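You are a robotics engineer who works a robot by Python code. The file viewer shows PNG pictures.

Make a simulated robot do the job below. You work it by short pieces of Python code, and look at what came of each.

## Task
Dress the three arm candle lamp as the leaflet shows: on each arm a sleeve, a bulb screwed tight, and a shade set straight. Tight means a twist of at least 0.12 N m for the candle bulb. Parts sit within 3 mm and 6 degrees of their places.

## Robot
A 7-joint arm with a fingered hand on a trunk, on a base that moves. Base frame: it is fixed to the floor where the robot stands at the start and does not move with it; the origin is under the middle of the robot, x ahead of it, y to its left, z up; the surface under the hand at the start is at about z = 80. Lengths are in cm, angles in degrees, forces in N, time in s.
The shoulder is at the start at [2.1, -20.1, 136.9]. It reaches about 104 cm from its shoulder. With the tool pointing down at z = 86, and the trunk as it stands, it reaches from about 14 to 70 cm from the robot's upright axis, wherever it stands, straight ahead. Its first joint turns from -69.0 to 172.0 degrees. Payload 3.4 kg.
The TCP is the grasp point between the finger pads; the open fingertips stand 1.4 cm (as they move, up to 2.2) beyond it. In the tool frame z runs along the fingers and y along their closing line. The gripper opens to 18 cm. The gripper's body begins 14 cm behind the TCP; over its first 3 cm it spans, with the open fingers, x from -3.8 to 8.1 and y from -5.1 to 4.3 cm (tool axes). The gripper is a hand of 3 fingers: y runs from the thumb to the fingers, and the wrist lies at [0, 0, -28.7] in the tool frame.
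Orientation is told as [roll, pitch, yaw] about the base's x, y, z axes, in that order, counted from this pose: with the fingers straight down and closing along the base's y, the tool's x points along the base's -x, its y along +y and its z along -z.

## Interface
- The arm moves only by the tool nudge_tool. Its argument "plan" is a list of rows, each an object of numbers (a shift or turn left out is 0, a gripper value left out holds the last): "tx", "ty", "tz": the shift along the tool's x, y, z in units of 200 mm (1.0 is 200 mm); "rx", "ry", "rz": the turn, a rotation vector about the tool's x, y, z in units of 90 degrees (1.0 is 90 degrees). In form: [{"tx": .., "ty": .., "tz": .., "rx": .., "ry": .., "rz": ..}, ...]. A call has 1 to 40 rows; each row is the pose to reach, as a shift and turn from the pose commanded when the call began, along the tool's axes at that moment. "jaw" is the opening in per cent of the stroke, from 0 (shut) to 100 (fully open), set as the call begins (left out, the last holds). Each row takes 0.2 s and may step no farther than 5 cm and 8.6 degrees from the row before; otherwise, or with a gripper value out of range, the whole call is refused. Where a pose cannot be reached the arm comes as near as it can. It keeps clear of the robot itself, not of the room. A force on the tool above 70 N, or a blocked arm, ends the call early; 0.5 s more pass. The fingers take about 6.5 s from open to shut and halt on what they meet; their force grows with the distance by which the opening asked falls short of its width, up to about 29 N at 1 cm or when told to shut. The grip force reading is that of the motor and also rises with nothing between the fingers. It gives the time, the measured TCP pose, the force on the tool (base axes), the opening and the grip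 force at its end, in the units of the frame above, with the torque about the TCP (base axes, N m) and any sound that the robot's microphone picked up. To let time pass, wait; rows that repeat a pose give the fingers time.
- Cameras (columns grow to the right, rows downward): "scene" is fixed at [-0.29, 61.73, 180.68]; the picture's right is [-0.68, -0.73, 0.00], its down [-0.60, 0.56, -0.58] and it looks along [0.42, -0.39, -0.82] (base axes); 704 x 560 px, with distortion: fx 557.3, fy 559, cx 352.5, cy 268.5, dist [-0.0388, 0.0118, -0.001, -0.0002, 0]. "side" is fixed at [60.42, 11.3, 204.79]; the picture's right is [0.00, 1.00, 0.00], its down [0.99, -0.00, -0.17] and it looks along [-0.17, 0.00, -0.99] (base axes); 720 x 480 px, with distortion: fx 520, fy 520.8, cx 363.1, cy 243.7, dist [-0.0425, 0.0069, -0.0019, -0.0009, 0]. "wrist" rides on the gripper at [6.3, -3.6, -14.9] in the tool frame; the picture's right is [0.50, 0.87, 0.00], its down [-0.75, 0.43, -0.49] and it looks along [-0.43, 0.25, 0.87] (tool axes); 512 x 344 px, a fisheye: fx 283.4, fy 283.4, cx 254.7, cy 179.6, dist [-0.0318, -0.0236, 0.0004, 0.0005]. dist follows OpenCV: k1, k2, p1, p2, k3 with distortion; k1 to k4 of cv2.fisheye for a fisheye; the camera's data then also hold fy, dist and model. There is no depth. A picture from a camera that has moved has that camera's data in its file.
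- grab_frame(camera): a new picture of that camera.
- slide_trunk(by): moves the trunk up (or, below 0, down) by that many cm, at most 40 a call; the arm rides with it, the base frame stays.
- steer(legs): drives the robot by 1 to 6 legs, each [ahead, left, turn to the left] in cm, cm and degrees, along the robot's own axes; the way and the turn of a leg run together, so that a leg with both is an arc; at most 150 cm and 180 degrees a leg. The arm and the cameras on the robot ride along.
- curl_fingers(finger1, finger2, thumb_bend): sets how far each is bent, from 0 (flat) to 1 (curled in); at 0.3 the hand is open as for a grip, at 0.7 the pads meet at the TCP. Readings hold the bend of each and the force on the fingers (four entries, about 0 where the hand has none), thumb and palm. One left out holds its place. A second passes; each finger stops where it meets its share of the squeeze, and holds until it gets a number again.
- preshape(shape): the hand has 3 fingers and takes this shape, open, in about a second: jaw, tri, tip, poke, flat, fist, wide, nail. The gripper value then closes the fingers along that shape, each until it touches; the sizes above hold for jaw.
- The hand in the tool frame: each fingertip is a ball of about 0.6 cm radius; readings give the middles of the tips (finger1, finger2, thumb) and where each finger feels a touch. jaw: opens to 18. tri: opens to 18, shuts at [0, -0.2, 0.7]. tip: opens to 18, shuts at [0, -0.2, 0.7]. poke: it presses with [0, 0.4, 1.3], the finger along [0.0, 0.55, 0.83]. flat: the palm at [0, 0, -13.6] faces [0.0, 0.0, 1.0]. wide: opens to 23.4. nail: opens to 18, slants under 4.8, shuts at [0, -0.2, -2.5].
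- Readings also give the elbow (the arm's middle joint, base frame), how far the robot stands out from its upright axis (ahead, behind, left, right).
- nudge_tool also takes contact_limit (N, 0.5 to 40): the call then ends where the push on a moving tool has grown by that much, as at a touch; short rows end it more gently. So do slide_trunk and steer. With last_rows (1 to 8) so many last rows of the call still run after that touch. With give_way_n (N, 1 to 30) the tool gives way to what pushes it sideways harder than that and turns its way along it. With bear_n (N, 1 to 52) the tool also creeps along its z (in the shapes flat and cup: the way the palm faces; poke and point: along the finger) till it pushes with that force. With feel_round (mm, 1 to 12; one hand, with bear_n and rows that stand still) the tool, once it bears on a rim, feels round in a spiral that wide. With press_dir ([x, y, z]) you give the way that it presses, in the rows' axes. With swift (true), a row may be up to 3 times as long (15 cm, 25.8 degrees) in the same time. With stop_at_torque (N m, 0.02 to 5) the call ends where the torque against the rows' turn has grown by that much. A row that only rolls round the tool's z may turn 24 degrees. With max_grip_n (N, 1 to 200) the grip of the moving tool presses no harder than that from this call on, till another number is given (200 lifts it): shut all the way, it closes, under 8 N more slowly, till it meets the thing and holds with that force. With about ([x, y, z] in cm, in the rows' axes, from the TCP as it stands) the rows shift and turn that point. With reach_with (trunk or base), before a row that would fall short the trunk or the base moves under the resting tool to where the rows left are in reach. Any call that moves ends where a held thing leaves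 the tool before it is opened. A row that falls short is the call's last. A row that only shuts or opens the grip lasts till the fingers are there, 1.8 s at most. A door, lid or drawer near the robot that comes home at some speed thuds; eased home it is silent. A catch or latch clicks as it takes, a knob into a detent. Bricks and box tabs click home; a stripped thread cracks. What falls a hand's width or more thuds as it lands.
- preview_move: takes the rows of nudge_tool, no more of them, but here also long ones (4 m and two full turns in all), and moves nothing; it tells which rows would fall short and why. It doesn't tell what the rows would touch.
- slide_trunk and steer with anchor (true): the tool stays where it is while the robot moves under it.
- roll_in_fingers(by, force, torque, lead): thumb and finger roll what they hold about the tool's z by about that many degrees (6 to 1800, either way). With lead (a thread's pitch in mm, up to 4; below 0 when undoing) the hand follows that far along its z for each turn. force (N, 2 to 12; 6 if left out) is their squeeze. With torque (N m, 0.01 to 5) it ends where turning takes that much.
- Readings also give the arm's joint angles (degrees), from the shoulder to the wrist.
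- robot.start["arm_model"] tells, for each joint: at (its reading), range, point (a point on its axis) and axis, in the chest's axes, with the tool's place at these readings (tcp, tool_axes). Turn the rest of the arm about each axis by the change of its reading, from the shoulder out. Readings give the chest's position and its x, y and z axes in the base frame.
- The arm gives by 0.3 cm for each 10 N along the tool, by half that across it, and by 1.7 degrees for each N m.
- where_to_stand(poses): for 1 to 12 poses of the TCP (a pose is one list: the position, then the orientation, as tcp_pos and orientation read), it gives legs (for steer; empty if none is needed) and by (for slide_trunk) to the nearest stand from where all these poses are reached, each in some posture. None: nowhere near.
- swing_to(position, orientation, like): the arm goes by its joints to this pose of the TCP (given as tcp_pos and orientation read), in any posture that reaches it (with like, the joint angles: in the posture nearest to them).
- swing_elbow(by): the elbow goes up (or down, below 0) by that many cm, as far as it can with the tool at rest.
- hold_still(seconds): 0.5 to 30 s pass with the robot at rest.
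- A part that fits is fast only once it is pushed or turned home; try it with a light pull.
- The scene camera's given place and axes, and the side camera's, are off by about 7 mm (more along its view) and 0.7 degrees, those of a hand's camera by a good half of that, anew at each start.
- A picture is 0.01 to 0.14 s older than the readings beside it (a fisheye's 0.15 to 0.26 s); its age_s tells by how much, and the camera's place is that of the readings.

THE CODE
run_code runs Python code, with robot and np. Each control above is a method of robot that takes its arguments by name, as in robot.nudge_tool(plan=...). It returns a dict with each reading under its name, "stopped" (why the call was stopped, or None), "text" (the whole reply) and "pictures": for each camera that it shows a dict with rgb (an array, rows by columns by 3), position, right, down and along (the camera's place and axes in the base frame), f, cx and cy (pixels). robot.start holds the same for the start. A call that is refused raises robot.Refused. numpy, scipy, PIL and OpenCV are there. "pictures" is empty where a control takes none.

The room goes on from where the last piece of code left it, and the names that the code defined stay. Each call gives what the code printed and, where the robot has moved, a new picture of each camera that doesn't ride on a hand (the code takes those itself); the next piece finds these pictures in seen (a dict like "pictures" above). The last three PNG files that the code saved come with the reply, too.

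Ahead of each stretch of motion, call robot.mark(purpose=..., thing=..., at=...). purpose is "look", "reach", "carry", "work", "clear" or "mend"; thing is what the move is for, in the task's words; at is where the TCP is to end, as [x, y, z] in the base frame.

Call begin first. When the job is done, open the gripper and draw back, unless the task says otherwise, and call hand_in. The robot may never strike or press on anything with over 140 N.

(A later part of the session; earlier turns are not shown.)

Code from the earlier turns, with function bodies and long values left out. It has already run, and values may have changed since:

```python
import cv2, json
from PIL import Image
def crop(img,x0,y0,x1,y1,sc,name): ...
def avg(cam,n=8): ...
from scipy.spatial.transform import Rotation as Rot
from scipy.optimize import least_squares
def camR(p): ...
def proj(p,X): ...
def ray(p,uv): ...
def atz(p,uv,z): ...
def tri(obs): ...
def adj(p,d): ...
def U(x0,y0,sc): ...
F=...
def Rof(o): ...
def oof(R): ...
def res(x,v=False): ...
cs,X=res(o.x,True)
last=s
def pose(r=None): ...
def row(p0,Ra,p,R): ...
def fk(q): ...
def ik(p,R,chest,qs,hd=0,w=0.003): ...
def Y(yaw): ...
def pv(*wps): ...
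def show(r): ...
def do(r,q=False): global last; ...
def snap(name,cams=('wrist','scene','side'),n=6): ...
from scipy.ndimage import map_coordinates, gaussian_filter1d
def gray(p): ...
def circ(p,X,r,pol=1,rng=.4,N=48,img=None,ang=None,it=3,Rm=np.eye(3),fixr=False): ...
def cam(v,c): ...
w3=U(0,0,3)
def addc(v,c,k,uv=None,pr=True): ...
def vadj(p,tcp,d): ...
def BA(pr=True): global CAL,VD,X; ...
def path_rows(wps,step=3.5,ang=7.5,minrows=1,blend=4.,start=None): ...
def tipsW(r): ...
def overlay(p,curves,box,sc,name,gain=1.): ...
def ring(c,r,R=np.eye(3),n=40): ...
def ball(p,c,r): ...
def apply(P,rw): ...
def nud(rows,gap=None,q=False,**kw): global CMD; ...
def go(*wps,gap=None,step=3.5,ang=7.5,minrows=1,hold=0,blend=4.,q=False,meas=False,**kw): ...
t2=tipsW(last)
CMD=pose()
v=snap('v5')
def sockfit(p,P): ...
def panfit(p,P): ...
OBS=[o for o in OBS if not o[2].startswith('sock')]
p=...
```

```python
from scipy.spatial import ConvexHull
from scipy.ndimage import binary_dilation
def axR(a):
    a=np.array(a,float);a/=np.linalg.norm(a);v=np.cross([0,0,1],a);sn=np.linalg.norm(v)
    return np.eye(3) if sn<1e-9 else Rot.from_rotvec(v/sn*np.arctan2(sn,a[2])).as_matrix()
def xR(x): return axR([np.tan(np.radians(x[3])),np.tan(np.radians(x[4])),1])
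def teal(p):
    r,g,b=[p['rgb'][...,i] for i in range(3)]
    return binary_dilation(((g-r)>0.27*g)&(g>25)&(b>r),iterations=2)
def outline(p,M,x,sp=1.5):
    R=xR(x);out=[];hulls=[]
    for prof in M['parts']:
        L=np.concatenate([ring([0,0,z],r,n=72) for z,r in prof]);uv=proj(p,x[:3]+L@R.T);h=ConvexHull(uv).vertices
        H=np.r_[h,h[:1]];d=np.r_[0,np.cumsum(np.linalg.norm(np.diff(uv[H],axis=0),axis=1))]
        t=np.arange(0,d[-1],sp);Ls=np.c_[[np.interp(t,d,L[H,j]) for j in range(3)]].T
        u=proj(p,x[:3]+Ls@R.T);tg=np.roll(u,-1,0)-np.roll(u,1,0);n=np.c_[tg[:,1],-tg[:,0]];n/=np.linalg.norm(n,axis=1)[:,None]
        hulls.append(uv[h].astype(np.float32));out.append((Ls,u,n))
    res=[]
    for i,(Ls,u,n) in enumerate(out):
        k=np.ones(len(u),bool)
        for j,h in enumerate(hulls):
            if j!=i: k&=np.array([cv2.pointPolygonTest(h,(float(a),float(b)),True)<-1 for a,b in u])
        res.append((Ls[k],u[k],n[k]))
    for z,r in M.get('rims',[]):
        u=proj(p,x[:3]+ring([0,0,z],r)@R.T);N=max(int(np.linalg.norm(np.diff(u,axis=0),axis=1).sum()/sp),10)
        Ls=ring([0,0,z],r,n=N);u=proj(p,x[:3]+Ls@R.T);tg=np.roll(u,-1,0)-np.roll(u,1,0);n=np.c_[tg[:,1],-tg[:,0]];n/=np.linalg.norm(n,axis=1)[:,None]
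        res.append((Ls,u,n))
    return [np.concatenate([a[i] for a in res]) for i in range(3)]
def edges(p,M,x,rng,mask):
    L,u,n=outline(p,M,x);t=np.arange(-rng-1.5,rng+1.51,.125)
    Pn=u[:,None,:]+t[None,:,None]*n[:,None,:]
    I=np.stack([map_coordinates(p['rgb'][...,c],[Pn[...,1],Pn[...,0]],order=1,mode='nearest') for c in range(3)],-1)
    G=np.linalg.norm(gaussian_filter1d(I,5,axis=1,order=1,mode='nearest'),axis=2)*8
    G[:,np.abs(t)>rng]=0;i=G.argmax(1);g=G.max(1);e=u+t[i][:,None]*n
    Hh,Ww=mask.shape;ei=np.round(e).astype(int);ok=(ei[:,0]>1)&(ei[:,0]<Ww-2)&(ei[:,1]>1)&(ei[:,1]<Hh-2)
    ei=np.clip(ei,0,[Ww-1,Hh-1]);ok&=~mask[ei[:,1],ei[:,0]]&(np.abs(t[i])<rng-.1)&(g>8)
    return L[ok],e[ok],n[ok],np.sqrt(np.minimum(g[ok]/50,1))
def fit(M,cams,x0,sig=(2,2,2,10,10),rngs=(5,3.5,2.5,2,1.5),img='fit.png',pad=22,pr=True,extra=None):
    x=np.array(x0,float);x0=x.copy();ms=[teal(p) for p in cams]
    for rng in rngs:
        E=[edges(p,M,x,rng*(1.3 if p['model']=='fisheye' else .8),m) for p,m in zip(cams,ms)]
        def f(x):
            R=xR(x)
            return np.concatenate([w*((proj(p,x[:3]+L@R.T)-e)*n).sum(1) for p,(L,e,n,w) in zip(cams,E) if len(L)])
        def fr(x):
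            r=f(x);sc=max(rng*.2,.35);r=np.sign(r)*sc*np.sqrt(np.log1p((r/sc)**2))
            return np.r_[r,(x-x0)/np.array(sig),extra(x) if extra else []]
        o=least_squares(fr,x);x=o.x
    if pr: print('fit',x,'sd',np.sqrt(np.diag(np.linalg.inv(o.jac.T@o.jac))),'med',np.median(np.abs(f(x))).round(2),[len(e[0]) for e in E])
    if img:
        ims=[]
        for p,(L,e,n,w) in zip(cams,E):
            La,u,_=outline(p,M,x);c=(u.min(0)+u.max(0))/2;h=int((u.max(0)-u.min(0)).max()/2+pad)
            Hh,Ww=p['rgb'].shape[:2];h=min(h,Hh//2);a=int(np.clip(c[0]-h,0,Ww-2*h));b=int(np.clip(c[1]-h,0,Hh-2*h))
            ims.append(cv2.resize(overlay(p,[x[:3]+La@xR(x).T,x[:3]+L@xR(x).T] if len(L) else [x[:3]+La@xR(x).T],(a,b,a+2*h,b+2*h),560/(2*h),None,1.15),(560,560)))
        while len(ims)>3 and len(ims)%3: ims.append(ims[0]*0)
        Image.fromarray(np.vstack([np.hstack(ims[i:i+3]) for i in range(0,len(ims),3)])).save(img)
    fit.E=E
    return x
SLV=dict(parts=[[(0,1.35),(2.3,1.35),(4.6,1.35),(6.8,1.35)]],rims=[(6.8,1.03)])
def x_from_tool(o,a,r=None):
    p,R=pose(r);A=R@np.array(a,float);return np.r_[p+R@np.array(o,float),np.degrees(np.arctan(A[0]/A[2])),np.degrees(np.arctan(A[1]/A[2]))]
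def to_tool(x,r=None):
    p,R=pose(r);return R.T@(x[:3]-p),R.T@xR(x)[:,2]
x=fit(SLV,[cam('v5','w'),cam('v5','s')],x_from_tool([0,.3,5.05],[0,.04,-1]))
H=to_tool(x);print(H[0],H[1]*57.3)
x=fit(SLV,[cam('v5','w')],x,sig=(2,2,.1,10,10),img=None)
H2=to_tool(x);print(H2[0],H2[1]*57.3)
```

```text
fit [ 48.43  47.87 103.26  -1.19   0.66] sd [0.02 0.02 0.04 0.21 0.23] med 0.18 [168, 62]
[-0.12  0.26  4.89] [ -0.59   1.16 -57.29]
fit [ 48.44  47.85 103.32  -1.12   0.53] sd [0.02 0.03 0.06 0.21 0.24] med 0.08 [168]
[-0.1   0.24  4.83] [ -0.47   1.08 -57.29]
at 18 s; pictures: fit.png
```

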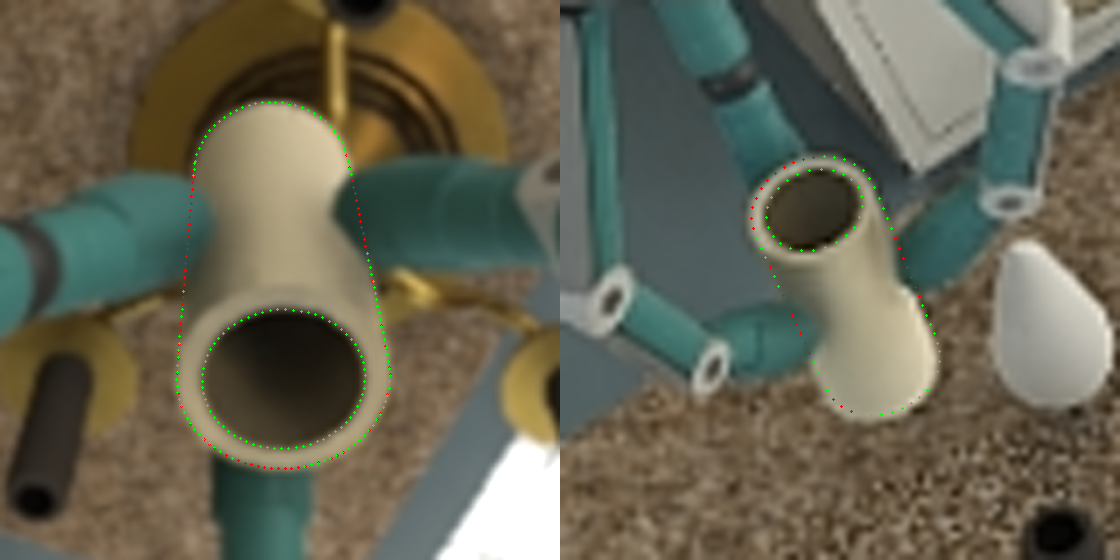

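```python
def place_pose(H,P,yaw):
    R=Y(yaw);R=axR(R@H[1]).T@R
    return np.array(P)-R@H[0],R
up=np.array([0,0,1.])
pB,RB=place_pose(H,X['sockB']+1.3*up,115)
pv((pB+5*up,RB),(pB,RB),(pB-8.5*up,RB))
go((pB+5*up,RB),(pB,RB),step=3)
SOCK=dict(parts=[[(-7.1,.9),(-3.5,.9),(0,.9)]],rims=[(0,.55)])
v=snap('v6')
x=fit(SLV,[cam('v6','w'),cam('v6','s')],x_from_tool(*H));H=to_tool(x);print(H[0],H[1]*57.3)
for c in 'ws': fit(SLV,[cam('v6',c)],x,sig=(2,2,.02,10,10),img=None)
crop(v['w']['rgb'],0,0,512,344,3,'w.png')
```

```text
every row is in reach

{'stopped': None, 'clock': 20.5, 'tcp_pos': [50.05, 62.82, 100.58], 'orientation': [1.0, -0.6, 115.0], 'wrist_force': [-0.6, 0.5, -0.4], 'moment': [0.03, 0.01, 0.02], 'finger_gap': 2.14, 'grasp_force': 7.1, 'finger forces': [7.8, 7.8, 0.1, 0.0, 3.9, 0.0], 'fingertips': [[1.68, 1.08, 0.6], [-1.46, 1.05, 0.71], [-0.03, -1.37, 0.66]], 'joint angles': [78.8, -12.7, -85.9, 61.1, -101.8, 90.3, 58.4], 'elbow': [49.7, 26.97, 130.03]}
{'touch': [[1.23, 0.88, 0.7], [-1.23, 0.9, 0.72], [0.02, -0.95, 0.73]], "joints allow a turn about the tool's z of": [110.0, -230.0]}
fit [49.59 62.75 95.79  0.24 -0.15] sd [0.04 0.03 0.05 0.32 0.24] med 0.17 [164, 41]
[-0.09  0.36  4.79] [ -0.36   0.85 -57.29]
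fit [49.59 62.75 95.8   0.23 -0.14] sd [0.04 0.03 0.02 0.31 0.24] med 0.14 [166]
fit [49.54 63.01 95.79  1.39 -0.42] sd [0.07 0.05 0.02 0.76 0.57] med 0.06 [62]
at 20 s; pictures: scene, side, fit.png, w.png
```

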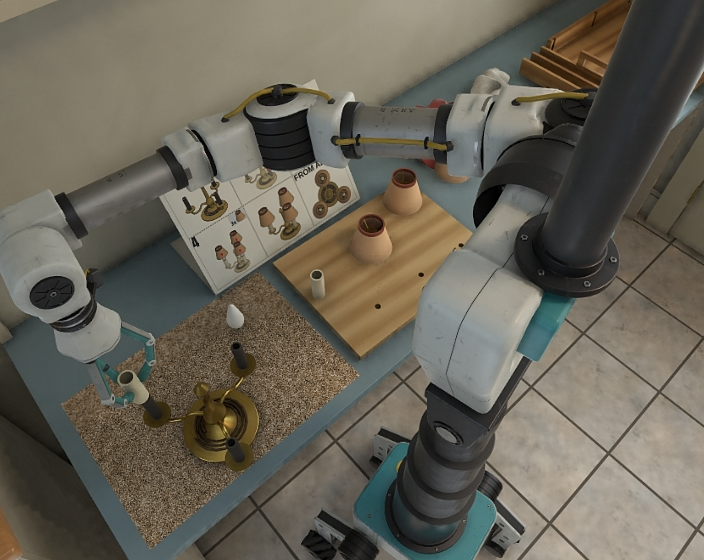

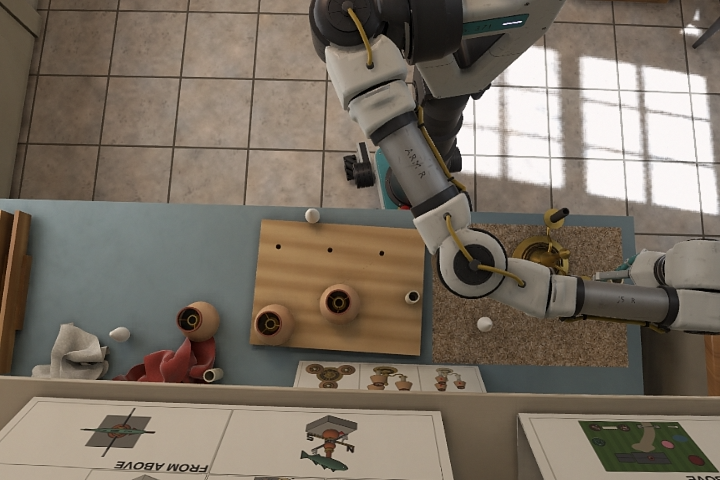

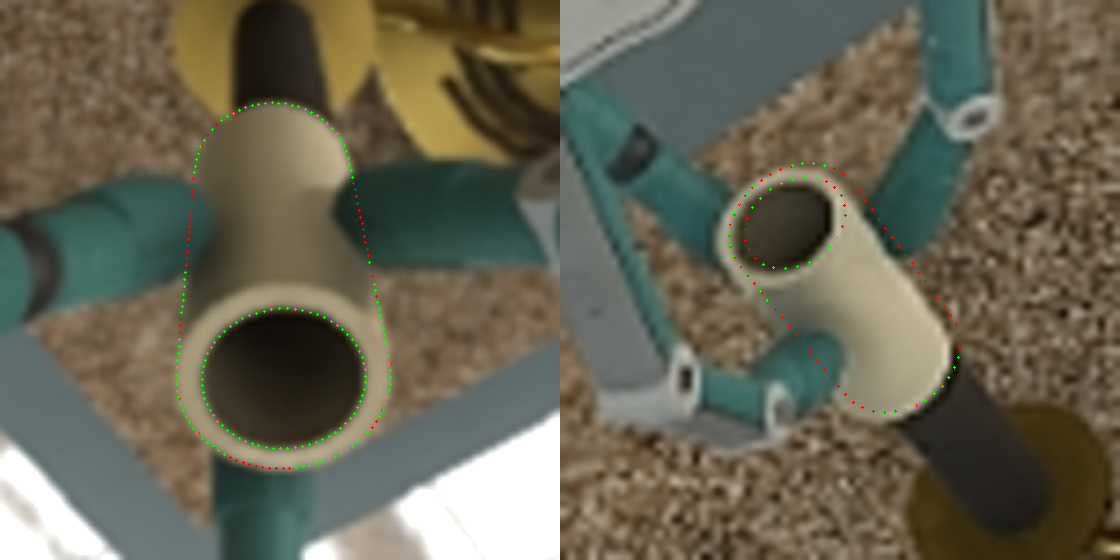

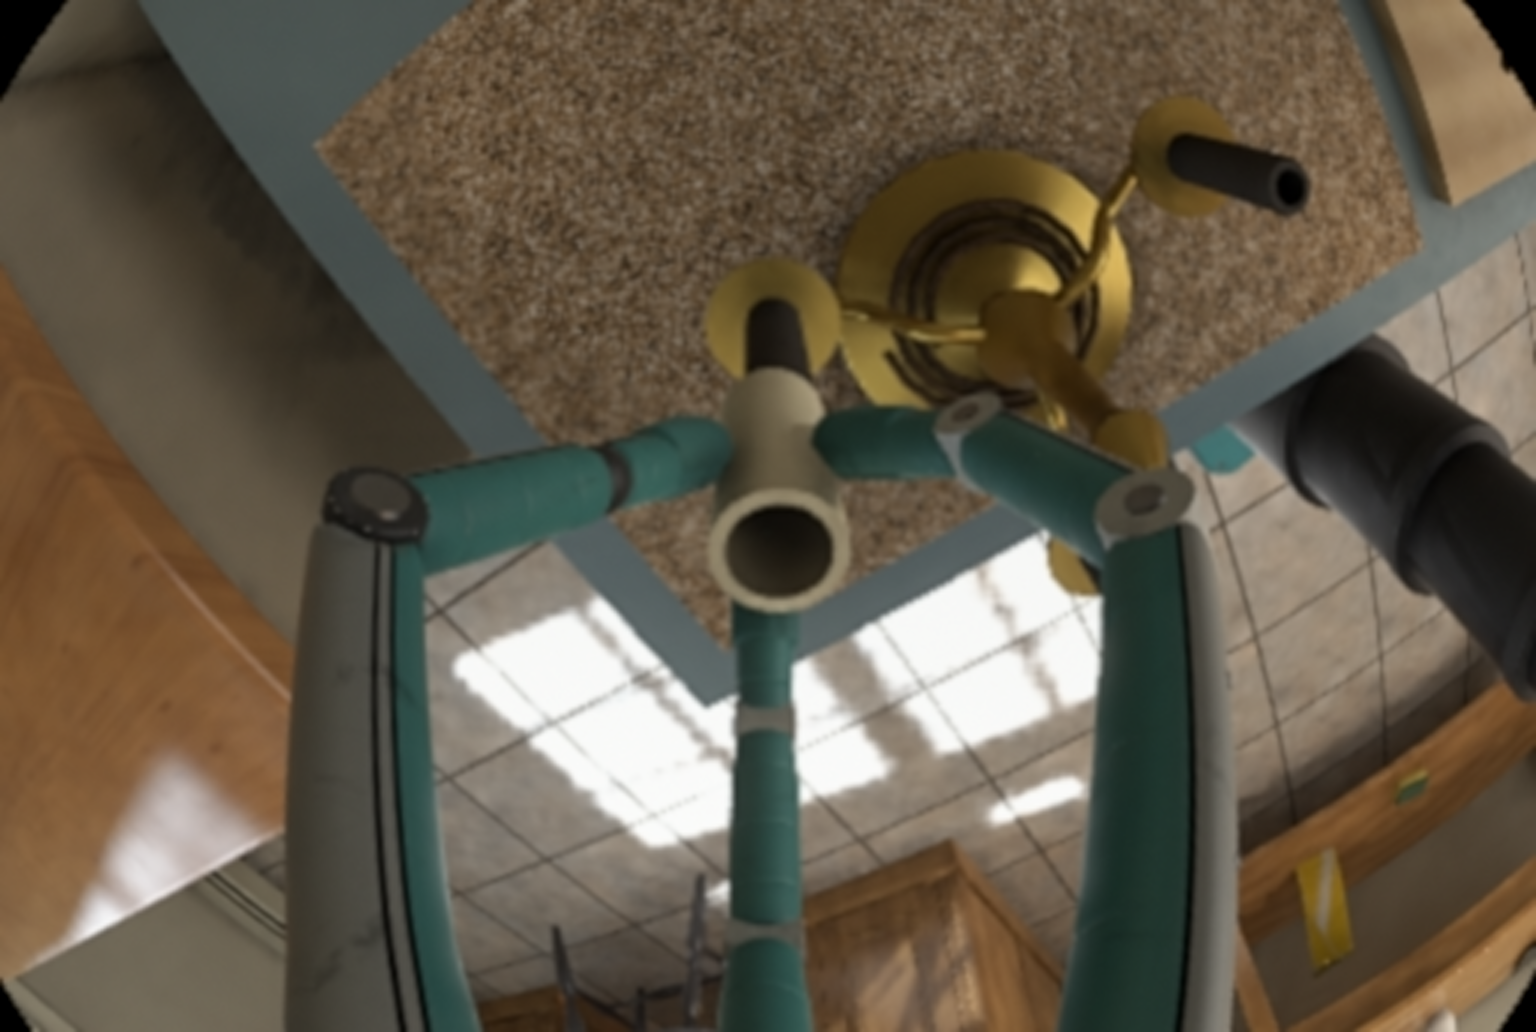

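```python
_teal=teal
def teal(p):
    m=_teal(p)
    return m|p['mask'] if 'mask' in p else m
def masked(p,*items,it=2):
    q=dict(p);m=np.zeros(p['rgb'].shape[:2],np.uint8)
    for M,x in items:
        for prof in M['parts']:
            L=np.concatenate([ring([0,0,z],r) for z,r in prof]);uv=proj(p,x[:3]+L@xR(x).T)
            cv2.fillConvexPoly(m,cv2.convexHull(np.round(uv).astype(np.int32)),1)
    q['mask']=binary_dilation(m>0,iterations=it);return q
def xs(k,dz=0): return np.r_[X[k]+dz*up,0,0]
FIXZ=(1,1,.003,.01,.01)
for r_ in (.85,.9,.95):
    SOCK=dict(parts=[[(-7.1,r_),(-3.5,r_),(0,r_)]],rims=[])
    fit(SOCK,[cam('v6','w')],xs('sockA'),sig=(1,1,1,.01,.01),img='b.png' if r_==.9 else None)
SOCK=dict(parts=[[(-7.1,.9),(-3.5,.9),(0,.9)]],rims=[])
PAN=dict(parts=[[(-7.1,2.35)]])
for c in 'sw':
    p=masked(cam('v6',c),(SLV,x))
    fit(SOCK,[p],xs('sockB'),sig=FIXZ,img='a.png')
    fit(PAN,[masked(p,(SLV,x),(SOCK,xs('sockB')))],xs('sockB'),sig=FIXZ,img='c.png')
print(sockfit(cam('v6','w'),X['sockA']),X['sockA'],X['sockB'])
print(panfit(cam('v6','w'),X['sockA']-7.1*up))
```

```text
fit [47.6  46.84 95.89  0.    0.  ] sd [0.19 0.23 0.39 0.01 0.01] med 0.22 [73]
fit [47.1  46.22 94.8   0.    0.  ] sd [0.18 0.22 0.37 0.01 0.01] med 0.23 [83]
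fit [46.68 45.7  93.86  0.    0.  ] sd [0.14 0.18 0.31 0.01 0.01] med 0.14 [81]
fit [49.46 62.77 94.48  0.    0.  ] sd [0.19 0.07 0.   0.01 0.01] med 0.1 [23]
fit [49.46 62.75 94.48  0.    0.  ] sd [0.08 0.06 0.   0.01 0.01] med 0.28 [40]
fit [49.61 62.45 94.48  0.    0.  ] sd [0.05 0.04 0.   0.01 0.01] med 0.31 [41]
fit [49.57 62.47 94.48  0.    0.  ] sd [0.07 0.04 0.   0.01 0.01] med 0.24 [51]
(array([46.88, 45.93, 94.5 ]), np.float64(0.5539256157854112), np.float64(0.006874221322505545), array([429.76,  62.04])) [46.87 45.9  94.5 ] [49.6  62.72 94.48]
(array([46.88, 45.93, 87.4 ]), np.float64(2.370430588717503), np.float64(0.039044373075808075), array([395.02,  51.71]))
at 20 s; pictures: b.png, a.png, c.png
```

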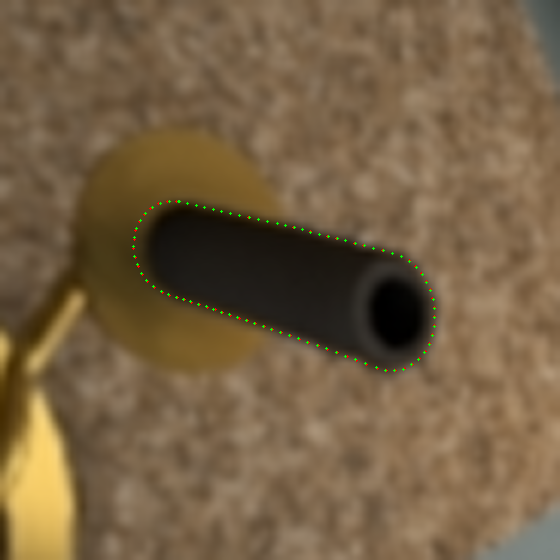

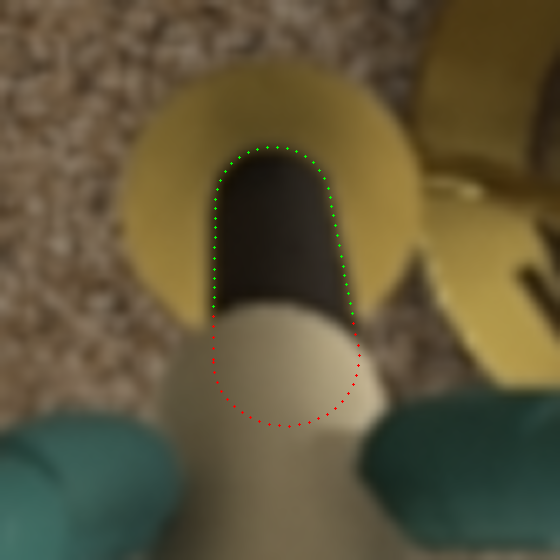

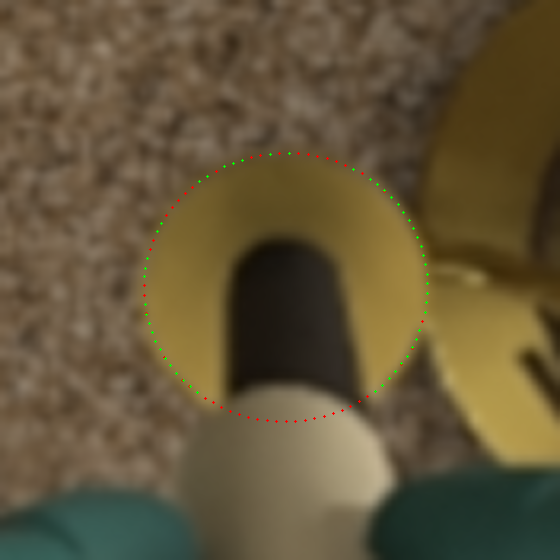

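```python
d=np.array([-.06,-.25,0]);p_,R_=CMD
go((p_+d-.6*up,R_),(p_+d-4.5*up,R_),step=.5,blend=.3,contact_limit=2.5)
v=snap('v7',('wrist','scene'))
x=fit(SLV,[cam('v7','w')],x_from_tool(*H));H2=to_tool(x);print(H2[0],H2[1]*57.3)
crop(v['s']['rgb']*1.4,70,330,230,470,6,'a.png')
```

```text
{'stopped': None, 'clock': 23.3, 'tcp_pos': [49.91, 62.5, 96.19], 'orientation': [1.0, -0.6, 115.0], 'wrist_force': [0.0, 1.1, -0.1], 'moment': [-0.02, 0.03, 0.03], 'finger_gap': 2.14, 'grasp_force': 7.2, 'finger forces': [7.8, 7.7, 0.1, 0.1, 3.9, 0.0], 'fingertips': [[1.68, 1.08, 0.6], [-1.46, 1.05, 0.71], [-0.03, -1.37, 0.66]], 'joint angles': [75.4, -12.5, -88.5, 60.0, -103.8, 86.9, 57.7], 'elbow': [49.44, 26.88, 127.68]}
{'touch': [[1.23, 0.87, 0.7], [-1.18, 0.94, 0.69], [0.02, -0.85, 0.67]], "joints allow a turn about the tool's z of": [120.0, -230.0]}
fit [49.6  62.41 91.4   0.31 -0.22] sd [0.04 0.03 0.07 0.3  0.29] med 0.15 [169]
[0.01 0.23 4.8 ] [ -0.27   0.82 -57.29]
at 23 s; pictures: scene, side, fit.png, a.png
```

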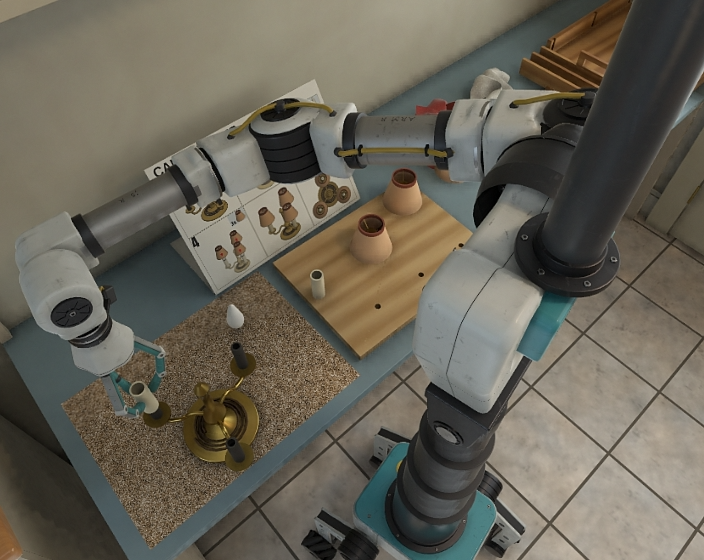

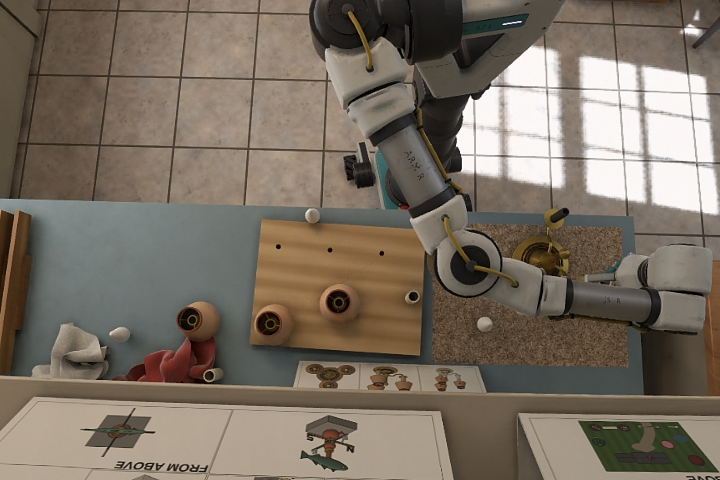

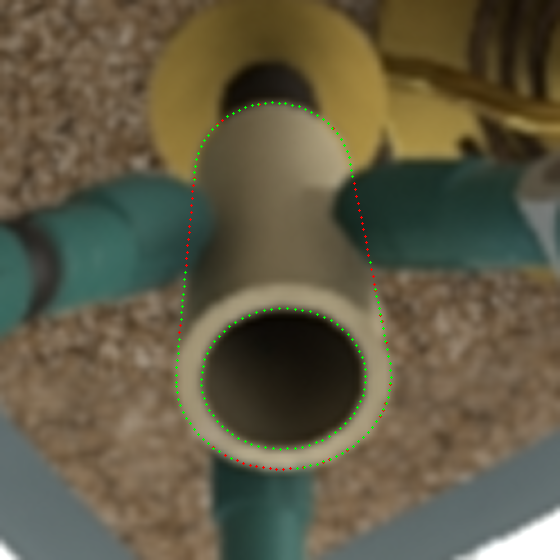

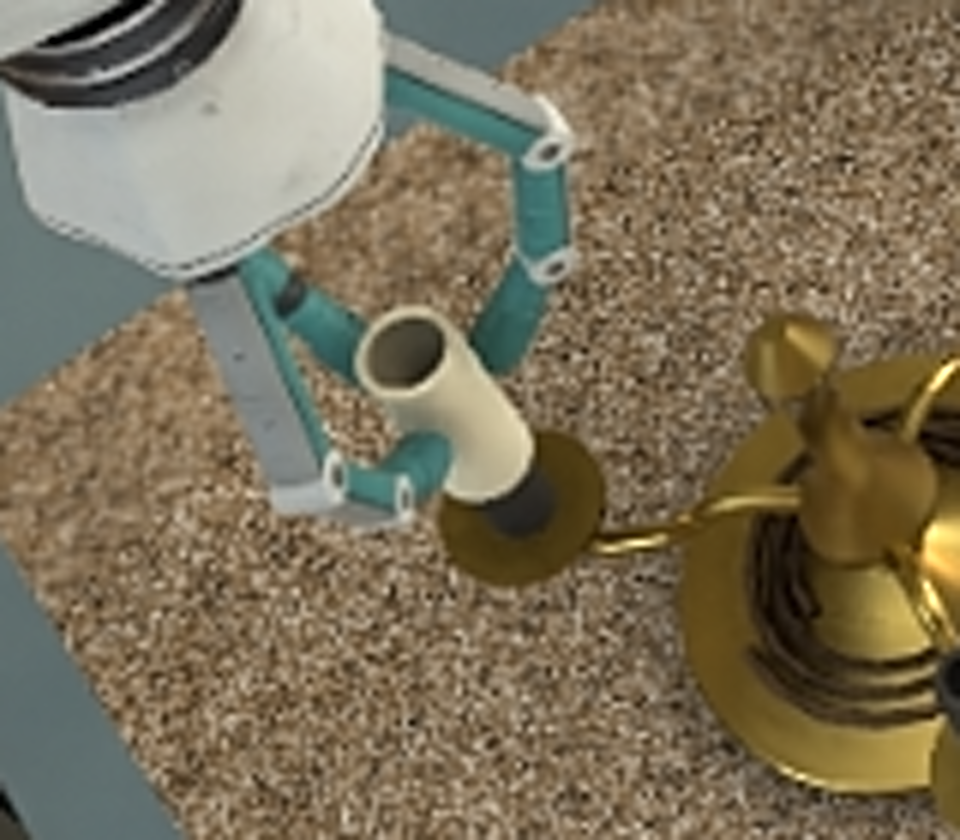

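```python
p_,R_=CMD
go((p_-4.5*up,R_),step=.45,contact_limit=2.5)
print(last['text'][:300])
v=snap('v8',('wrist','scene'))
x=fit(SLV,[cam('v8','w')],x_from_tool(*H));H2=to_tool(x);print(H2[0],H2[1]*57.3)
crop(v['s']['rgb']*1.4,70,330,230,470,6,'a.png');crop(v['w']['rgb'],0,0,512,344,3,'w.png')
```

```text
{'stopped': "stopped in row 11: the force on the tool changed by as much as was asked; the commanded pose now lies on the row's line, as far along as the tool got", 'clock': 26.1, 'tcp_pos': [49.94, 62.53, 92.42], 'orientation': [1.0, -0.7, 115.0], 'wrist_force': [0.0, 0.7, 0.5], 'moment': [-0.03, 0.05, -0.02], 'finger_gap': 2.14, 'grasp_force': 7.6, 'finger forces': [7.9, 8.0, 0.0, 0.0, 4.1, 0.0], 'fingertips': [[1.68, 1.08, 0.6], [-1.46, 1.05, 0.71], [-0.03, -1.37, 0.66]], 'joint angles': [72.6, -13.0, -90.4, 57.5, -105.3, 83.9, 56.5], 'elbow': [48.32, 27.2, 125.73]}
{'touch': [[1.25, 0.87, 0.71], [-1.21, 0.97, 0.68], [-0.06, -0.83, 0.74]], "joints allow a turn about the tool's z of": [120.0, -220.0], 'stopped in row 11': "the force on the tool changed by as much as was asked; the commanded pose now lies on the row's line, as far along as the tool got"}
CMD reset
clock: 26.1
tcp_pos: [49.94, 62.53, 92.42]
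orientation: [1.0, -0.7, 115.0]
wrist_force: [0.0, 0.7, 0.5]
moment: [-0.03, 0.05, -0.02]
finger_gap: 2.14
grasp_force: 7.6
shape: tip
bend: [0.65, 0.65, 0.66]
finger forces: [7.9, 8.0, 0.0, 0.0, 4.1, 0.0]
fingertips: [[1.68, 1.08, 0.6], [-1.46, 1.05, 0.71]
fit [49.57 62.39 87.8  -0.14  0.16] sd [0.05 0.03 0.08 0.34 0.27] med 0.08 [166]
[0.03 0.31 4.62] [ -0.9    1.06 -57.28]
at 26 s; pictures: scene, side, fit.png, a.png, w.png
```

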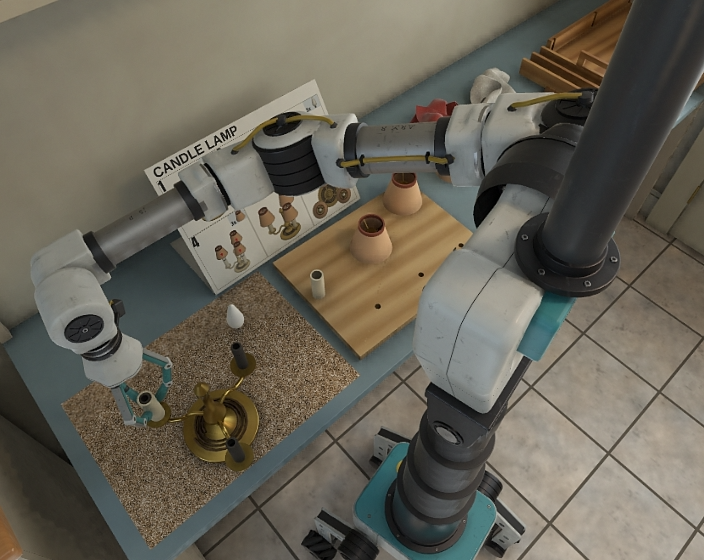

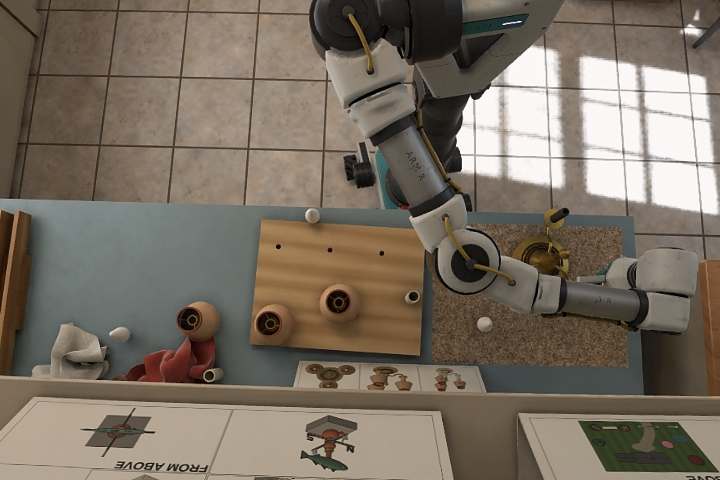

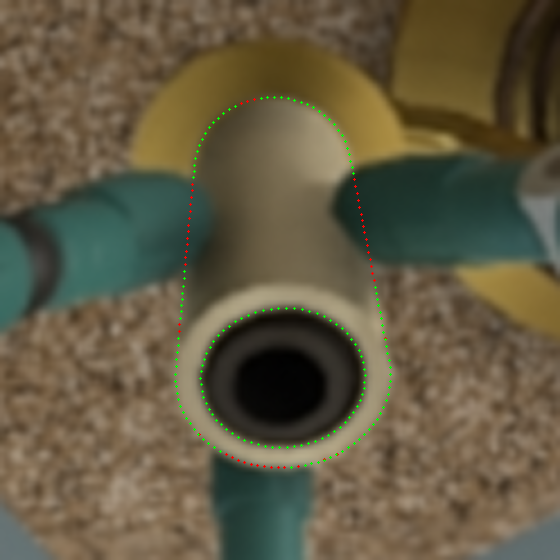

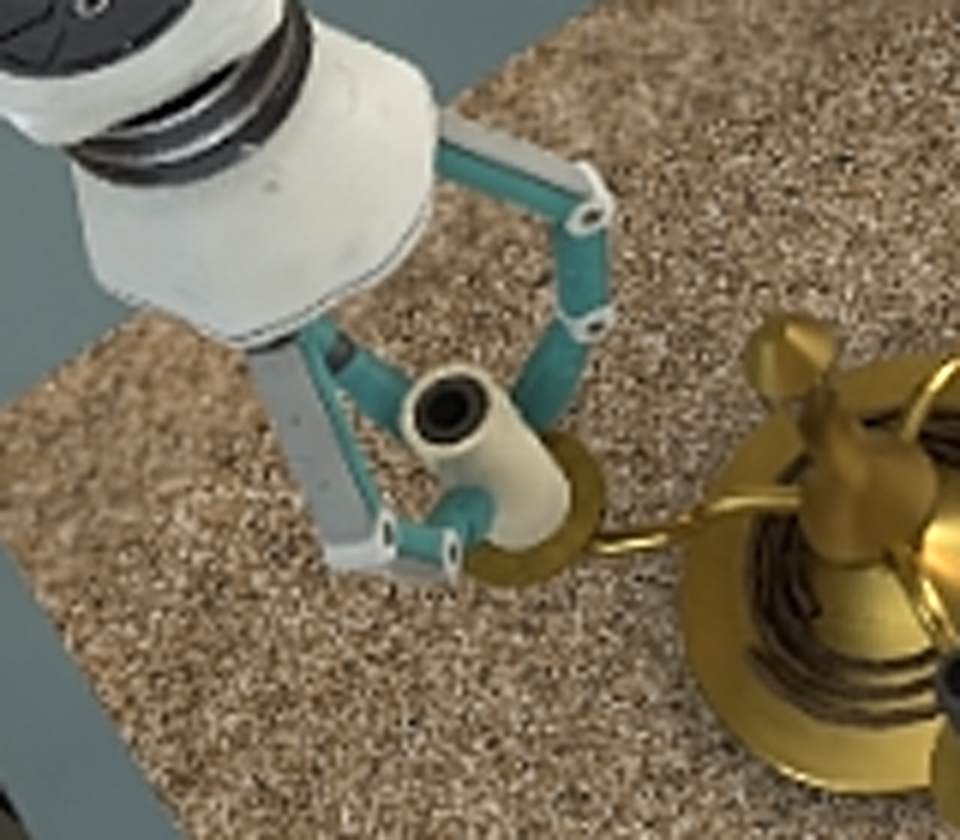

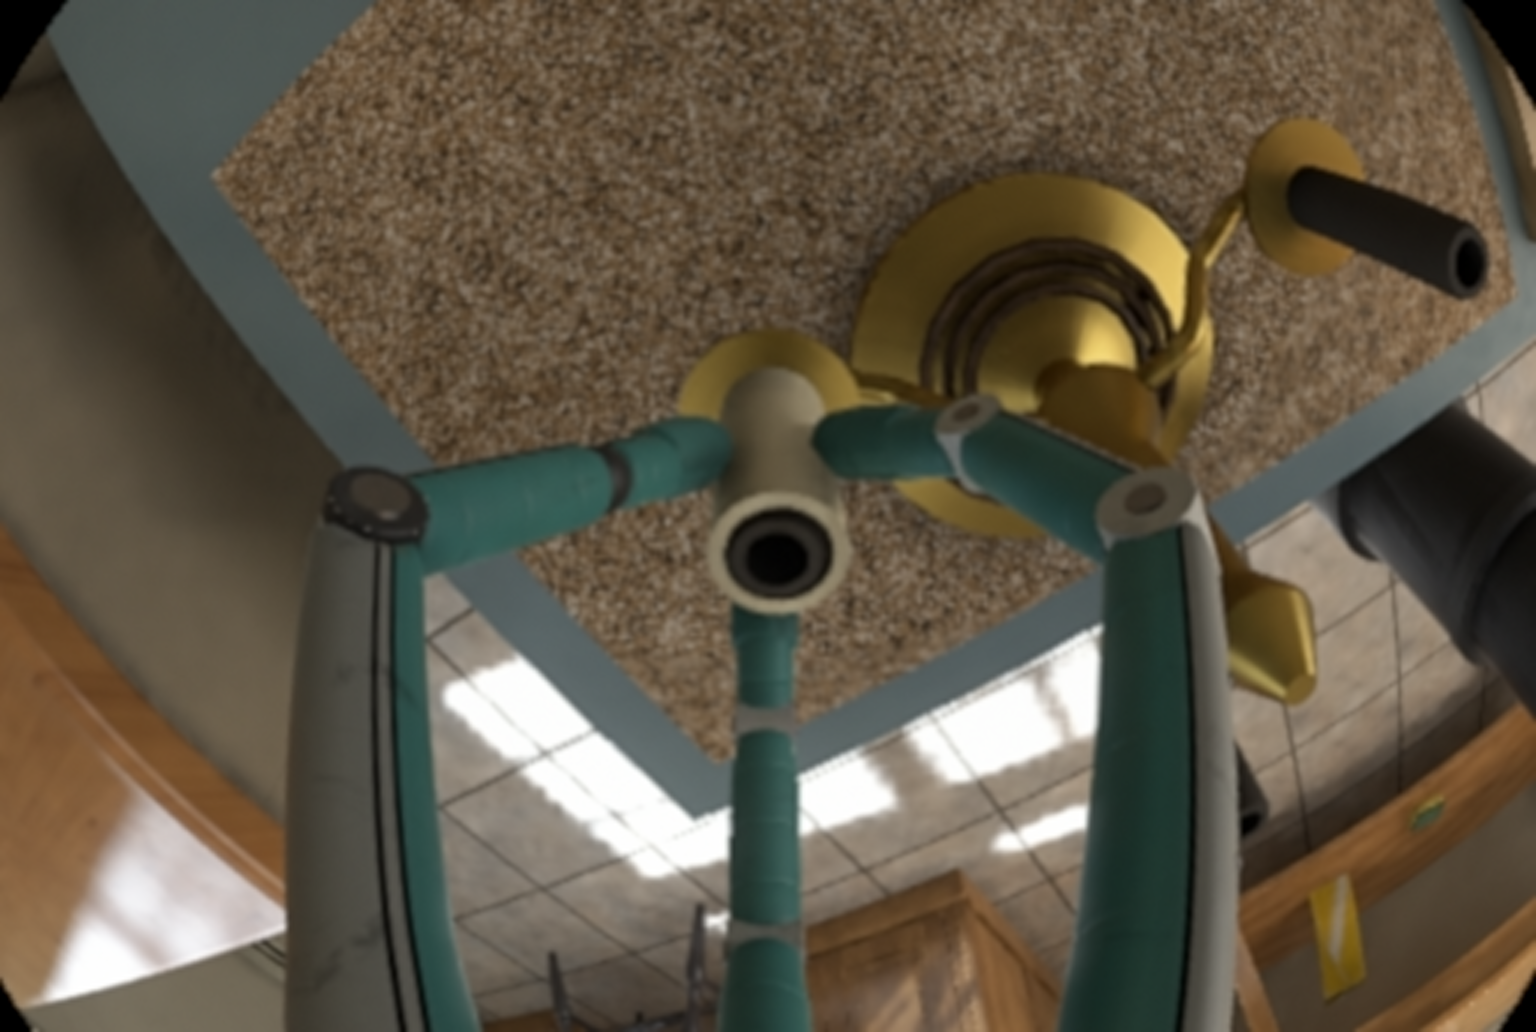

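```python
robot.mark(purpose='clear',thing='sleeve',at=[49.9,62.5,103])
nud([{}],gap=4.2,q=True)
robot.mark(purpose='reach',thing='sleeve',at=[51.9,23.2,86.7])
p_,R_=CMD
go((np.r_[p_[:2],103.5],Y(115)),([51.9,30,102],Y(115)),([51.95,23.25,97],Y(115)),([51.95,23.25,90.8],Y(115)),blend=5,step=4)
v=snap('v9',('wrist','scene'))
p=cam('v9','w');print(circ(p,X['sl1'],1.03))
x=fit(SLV,[p,cam('v9','s')],xs('sl1',-6.8),sig=(1,1,1,.01,.01));x=fit(SLV,[p],xs('sl1',-6.8),sig=(1,1,1,.01,.01),img=None)
crop(v['w']['rgb'],0,0,512,344,3,'w.png')
```

```text
{'stopped': None, 'clock': 32.6, 'tcp_pos': [51.95, 23.11, 91.01], 'orientation': [0.1, 0.1, 114.8], 'wrist_force': [0.1, -1.3, 0.9], 'moment': [0.01, 0.01, -0.01], 'finger_gap': 4.28, 'grasp_force': 0.2, 'finger forces': [0.1, 0.0, 0.0, 0.0, 0.1, 0.0], 'fingertips': [[2.41, 1.42, 0.73], [-2.38, 1.34, 0.7], [-0.01, -2.7, 0.64]], 'joint angles': [69.0, 46.2, -90.1, 111.1, -109.5, 81.5, 51.5], 'elbow': [47.12, -10.87, 126.38]}
{"joints allow a turn about the tool's z of": [140.0, -220.0]}
(array([51.57, 23.25, 88.5 ]), np.float64(1.0388264554711335), np.float64(0.007268394350894479), array([254.39, 152.08]))
fit [51.68 23.17 82.    0.    0.  ] sd [0.04 0.03 0.09 0.01 0.01] med 0.17 [156, 47]
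fit [51.69 23.17 82.01  0.    0.  ] sd [0.05 0.03 0.12 0.01 0.01] med 0.13 [156]
at 33 s; pictures: scene, side, fit.png, w.png
```

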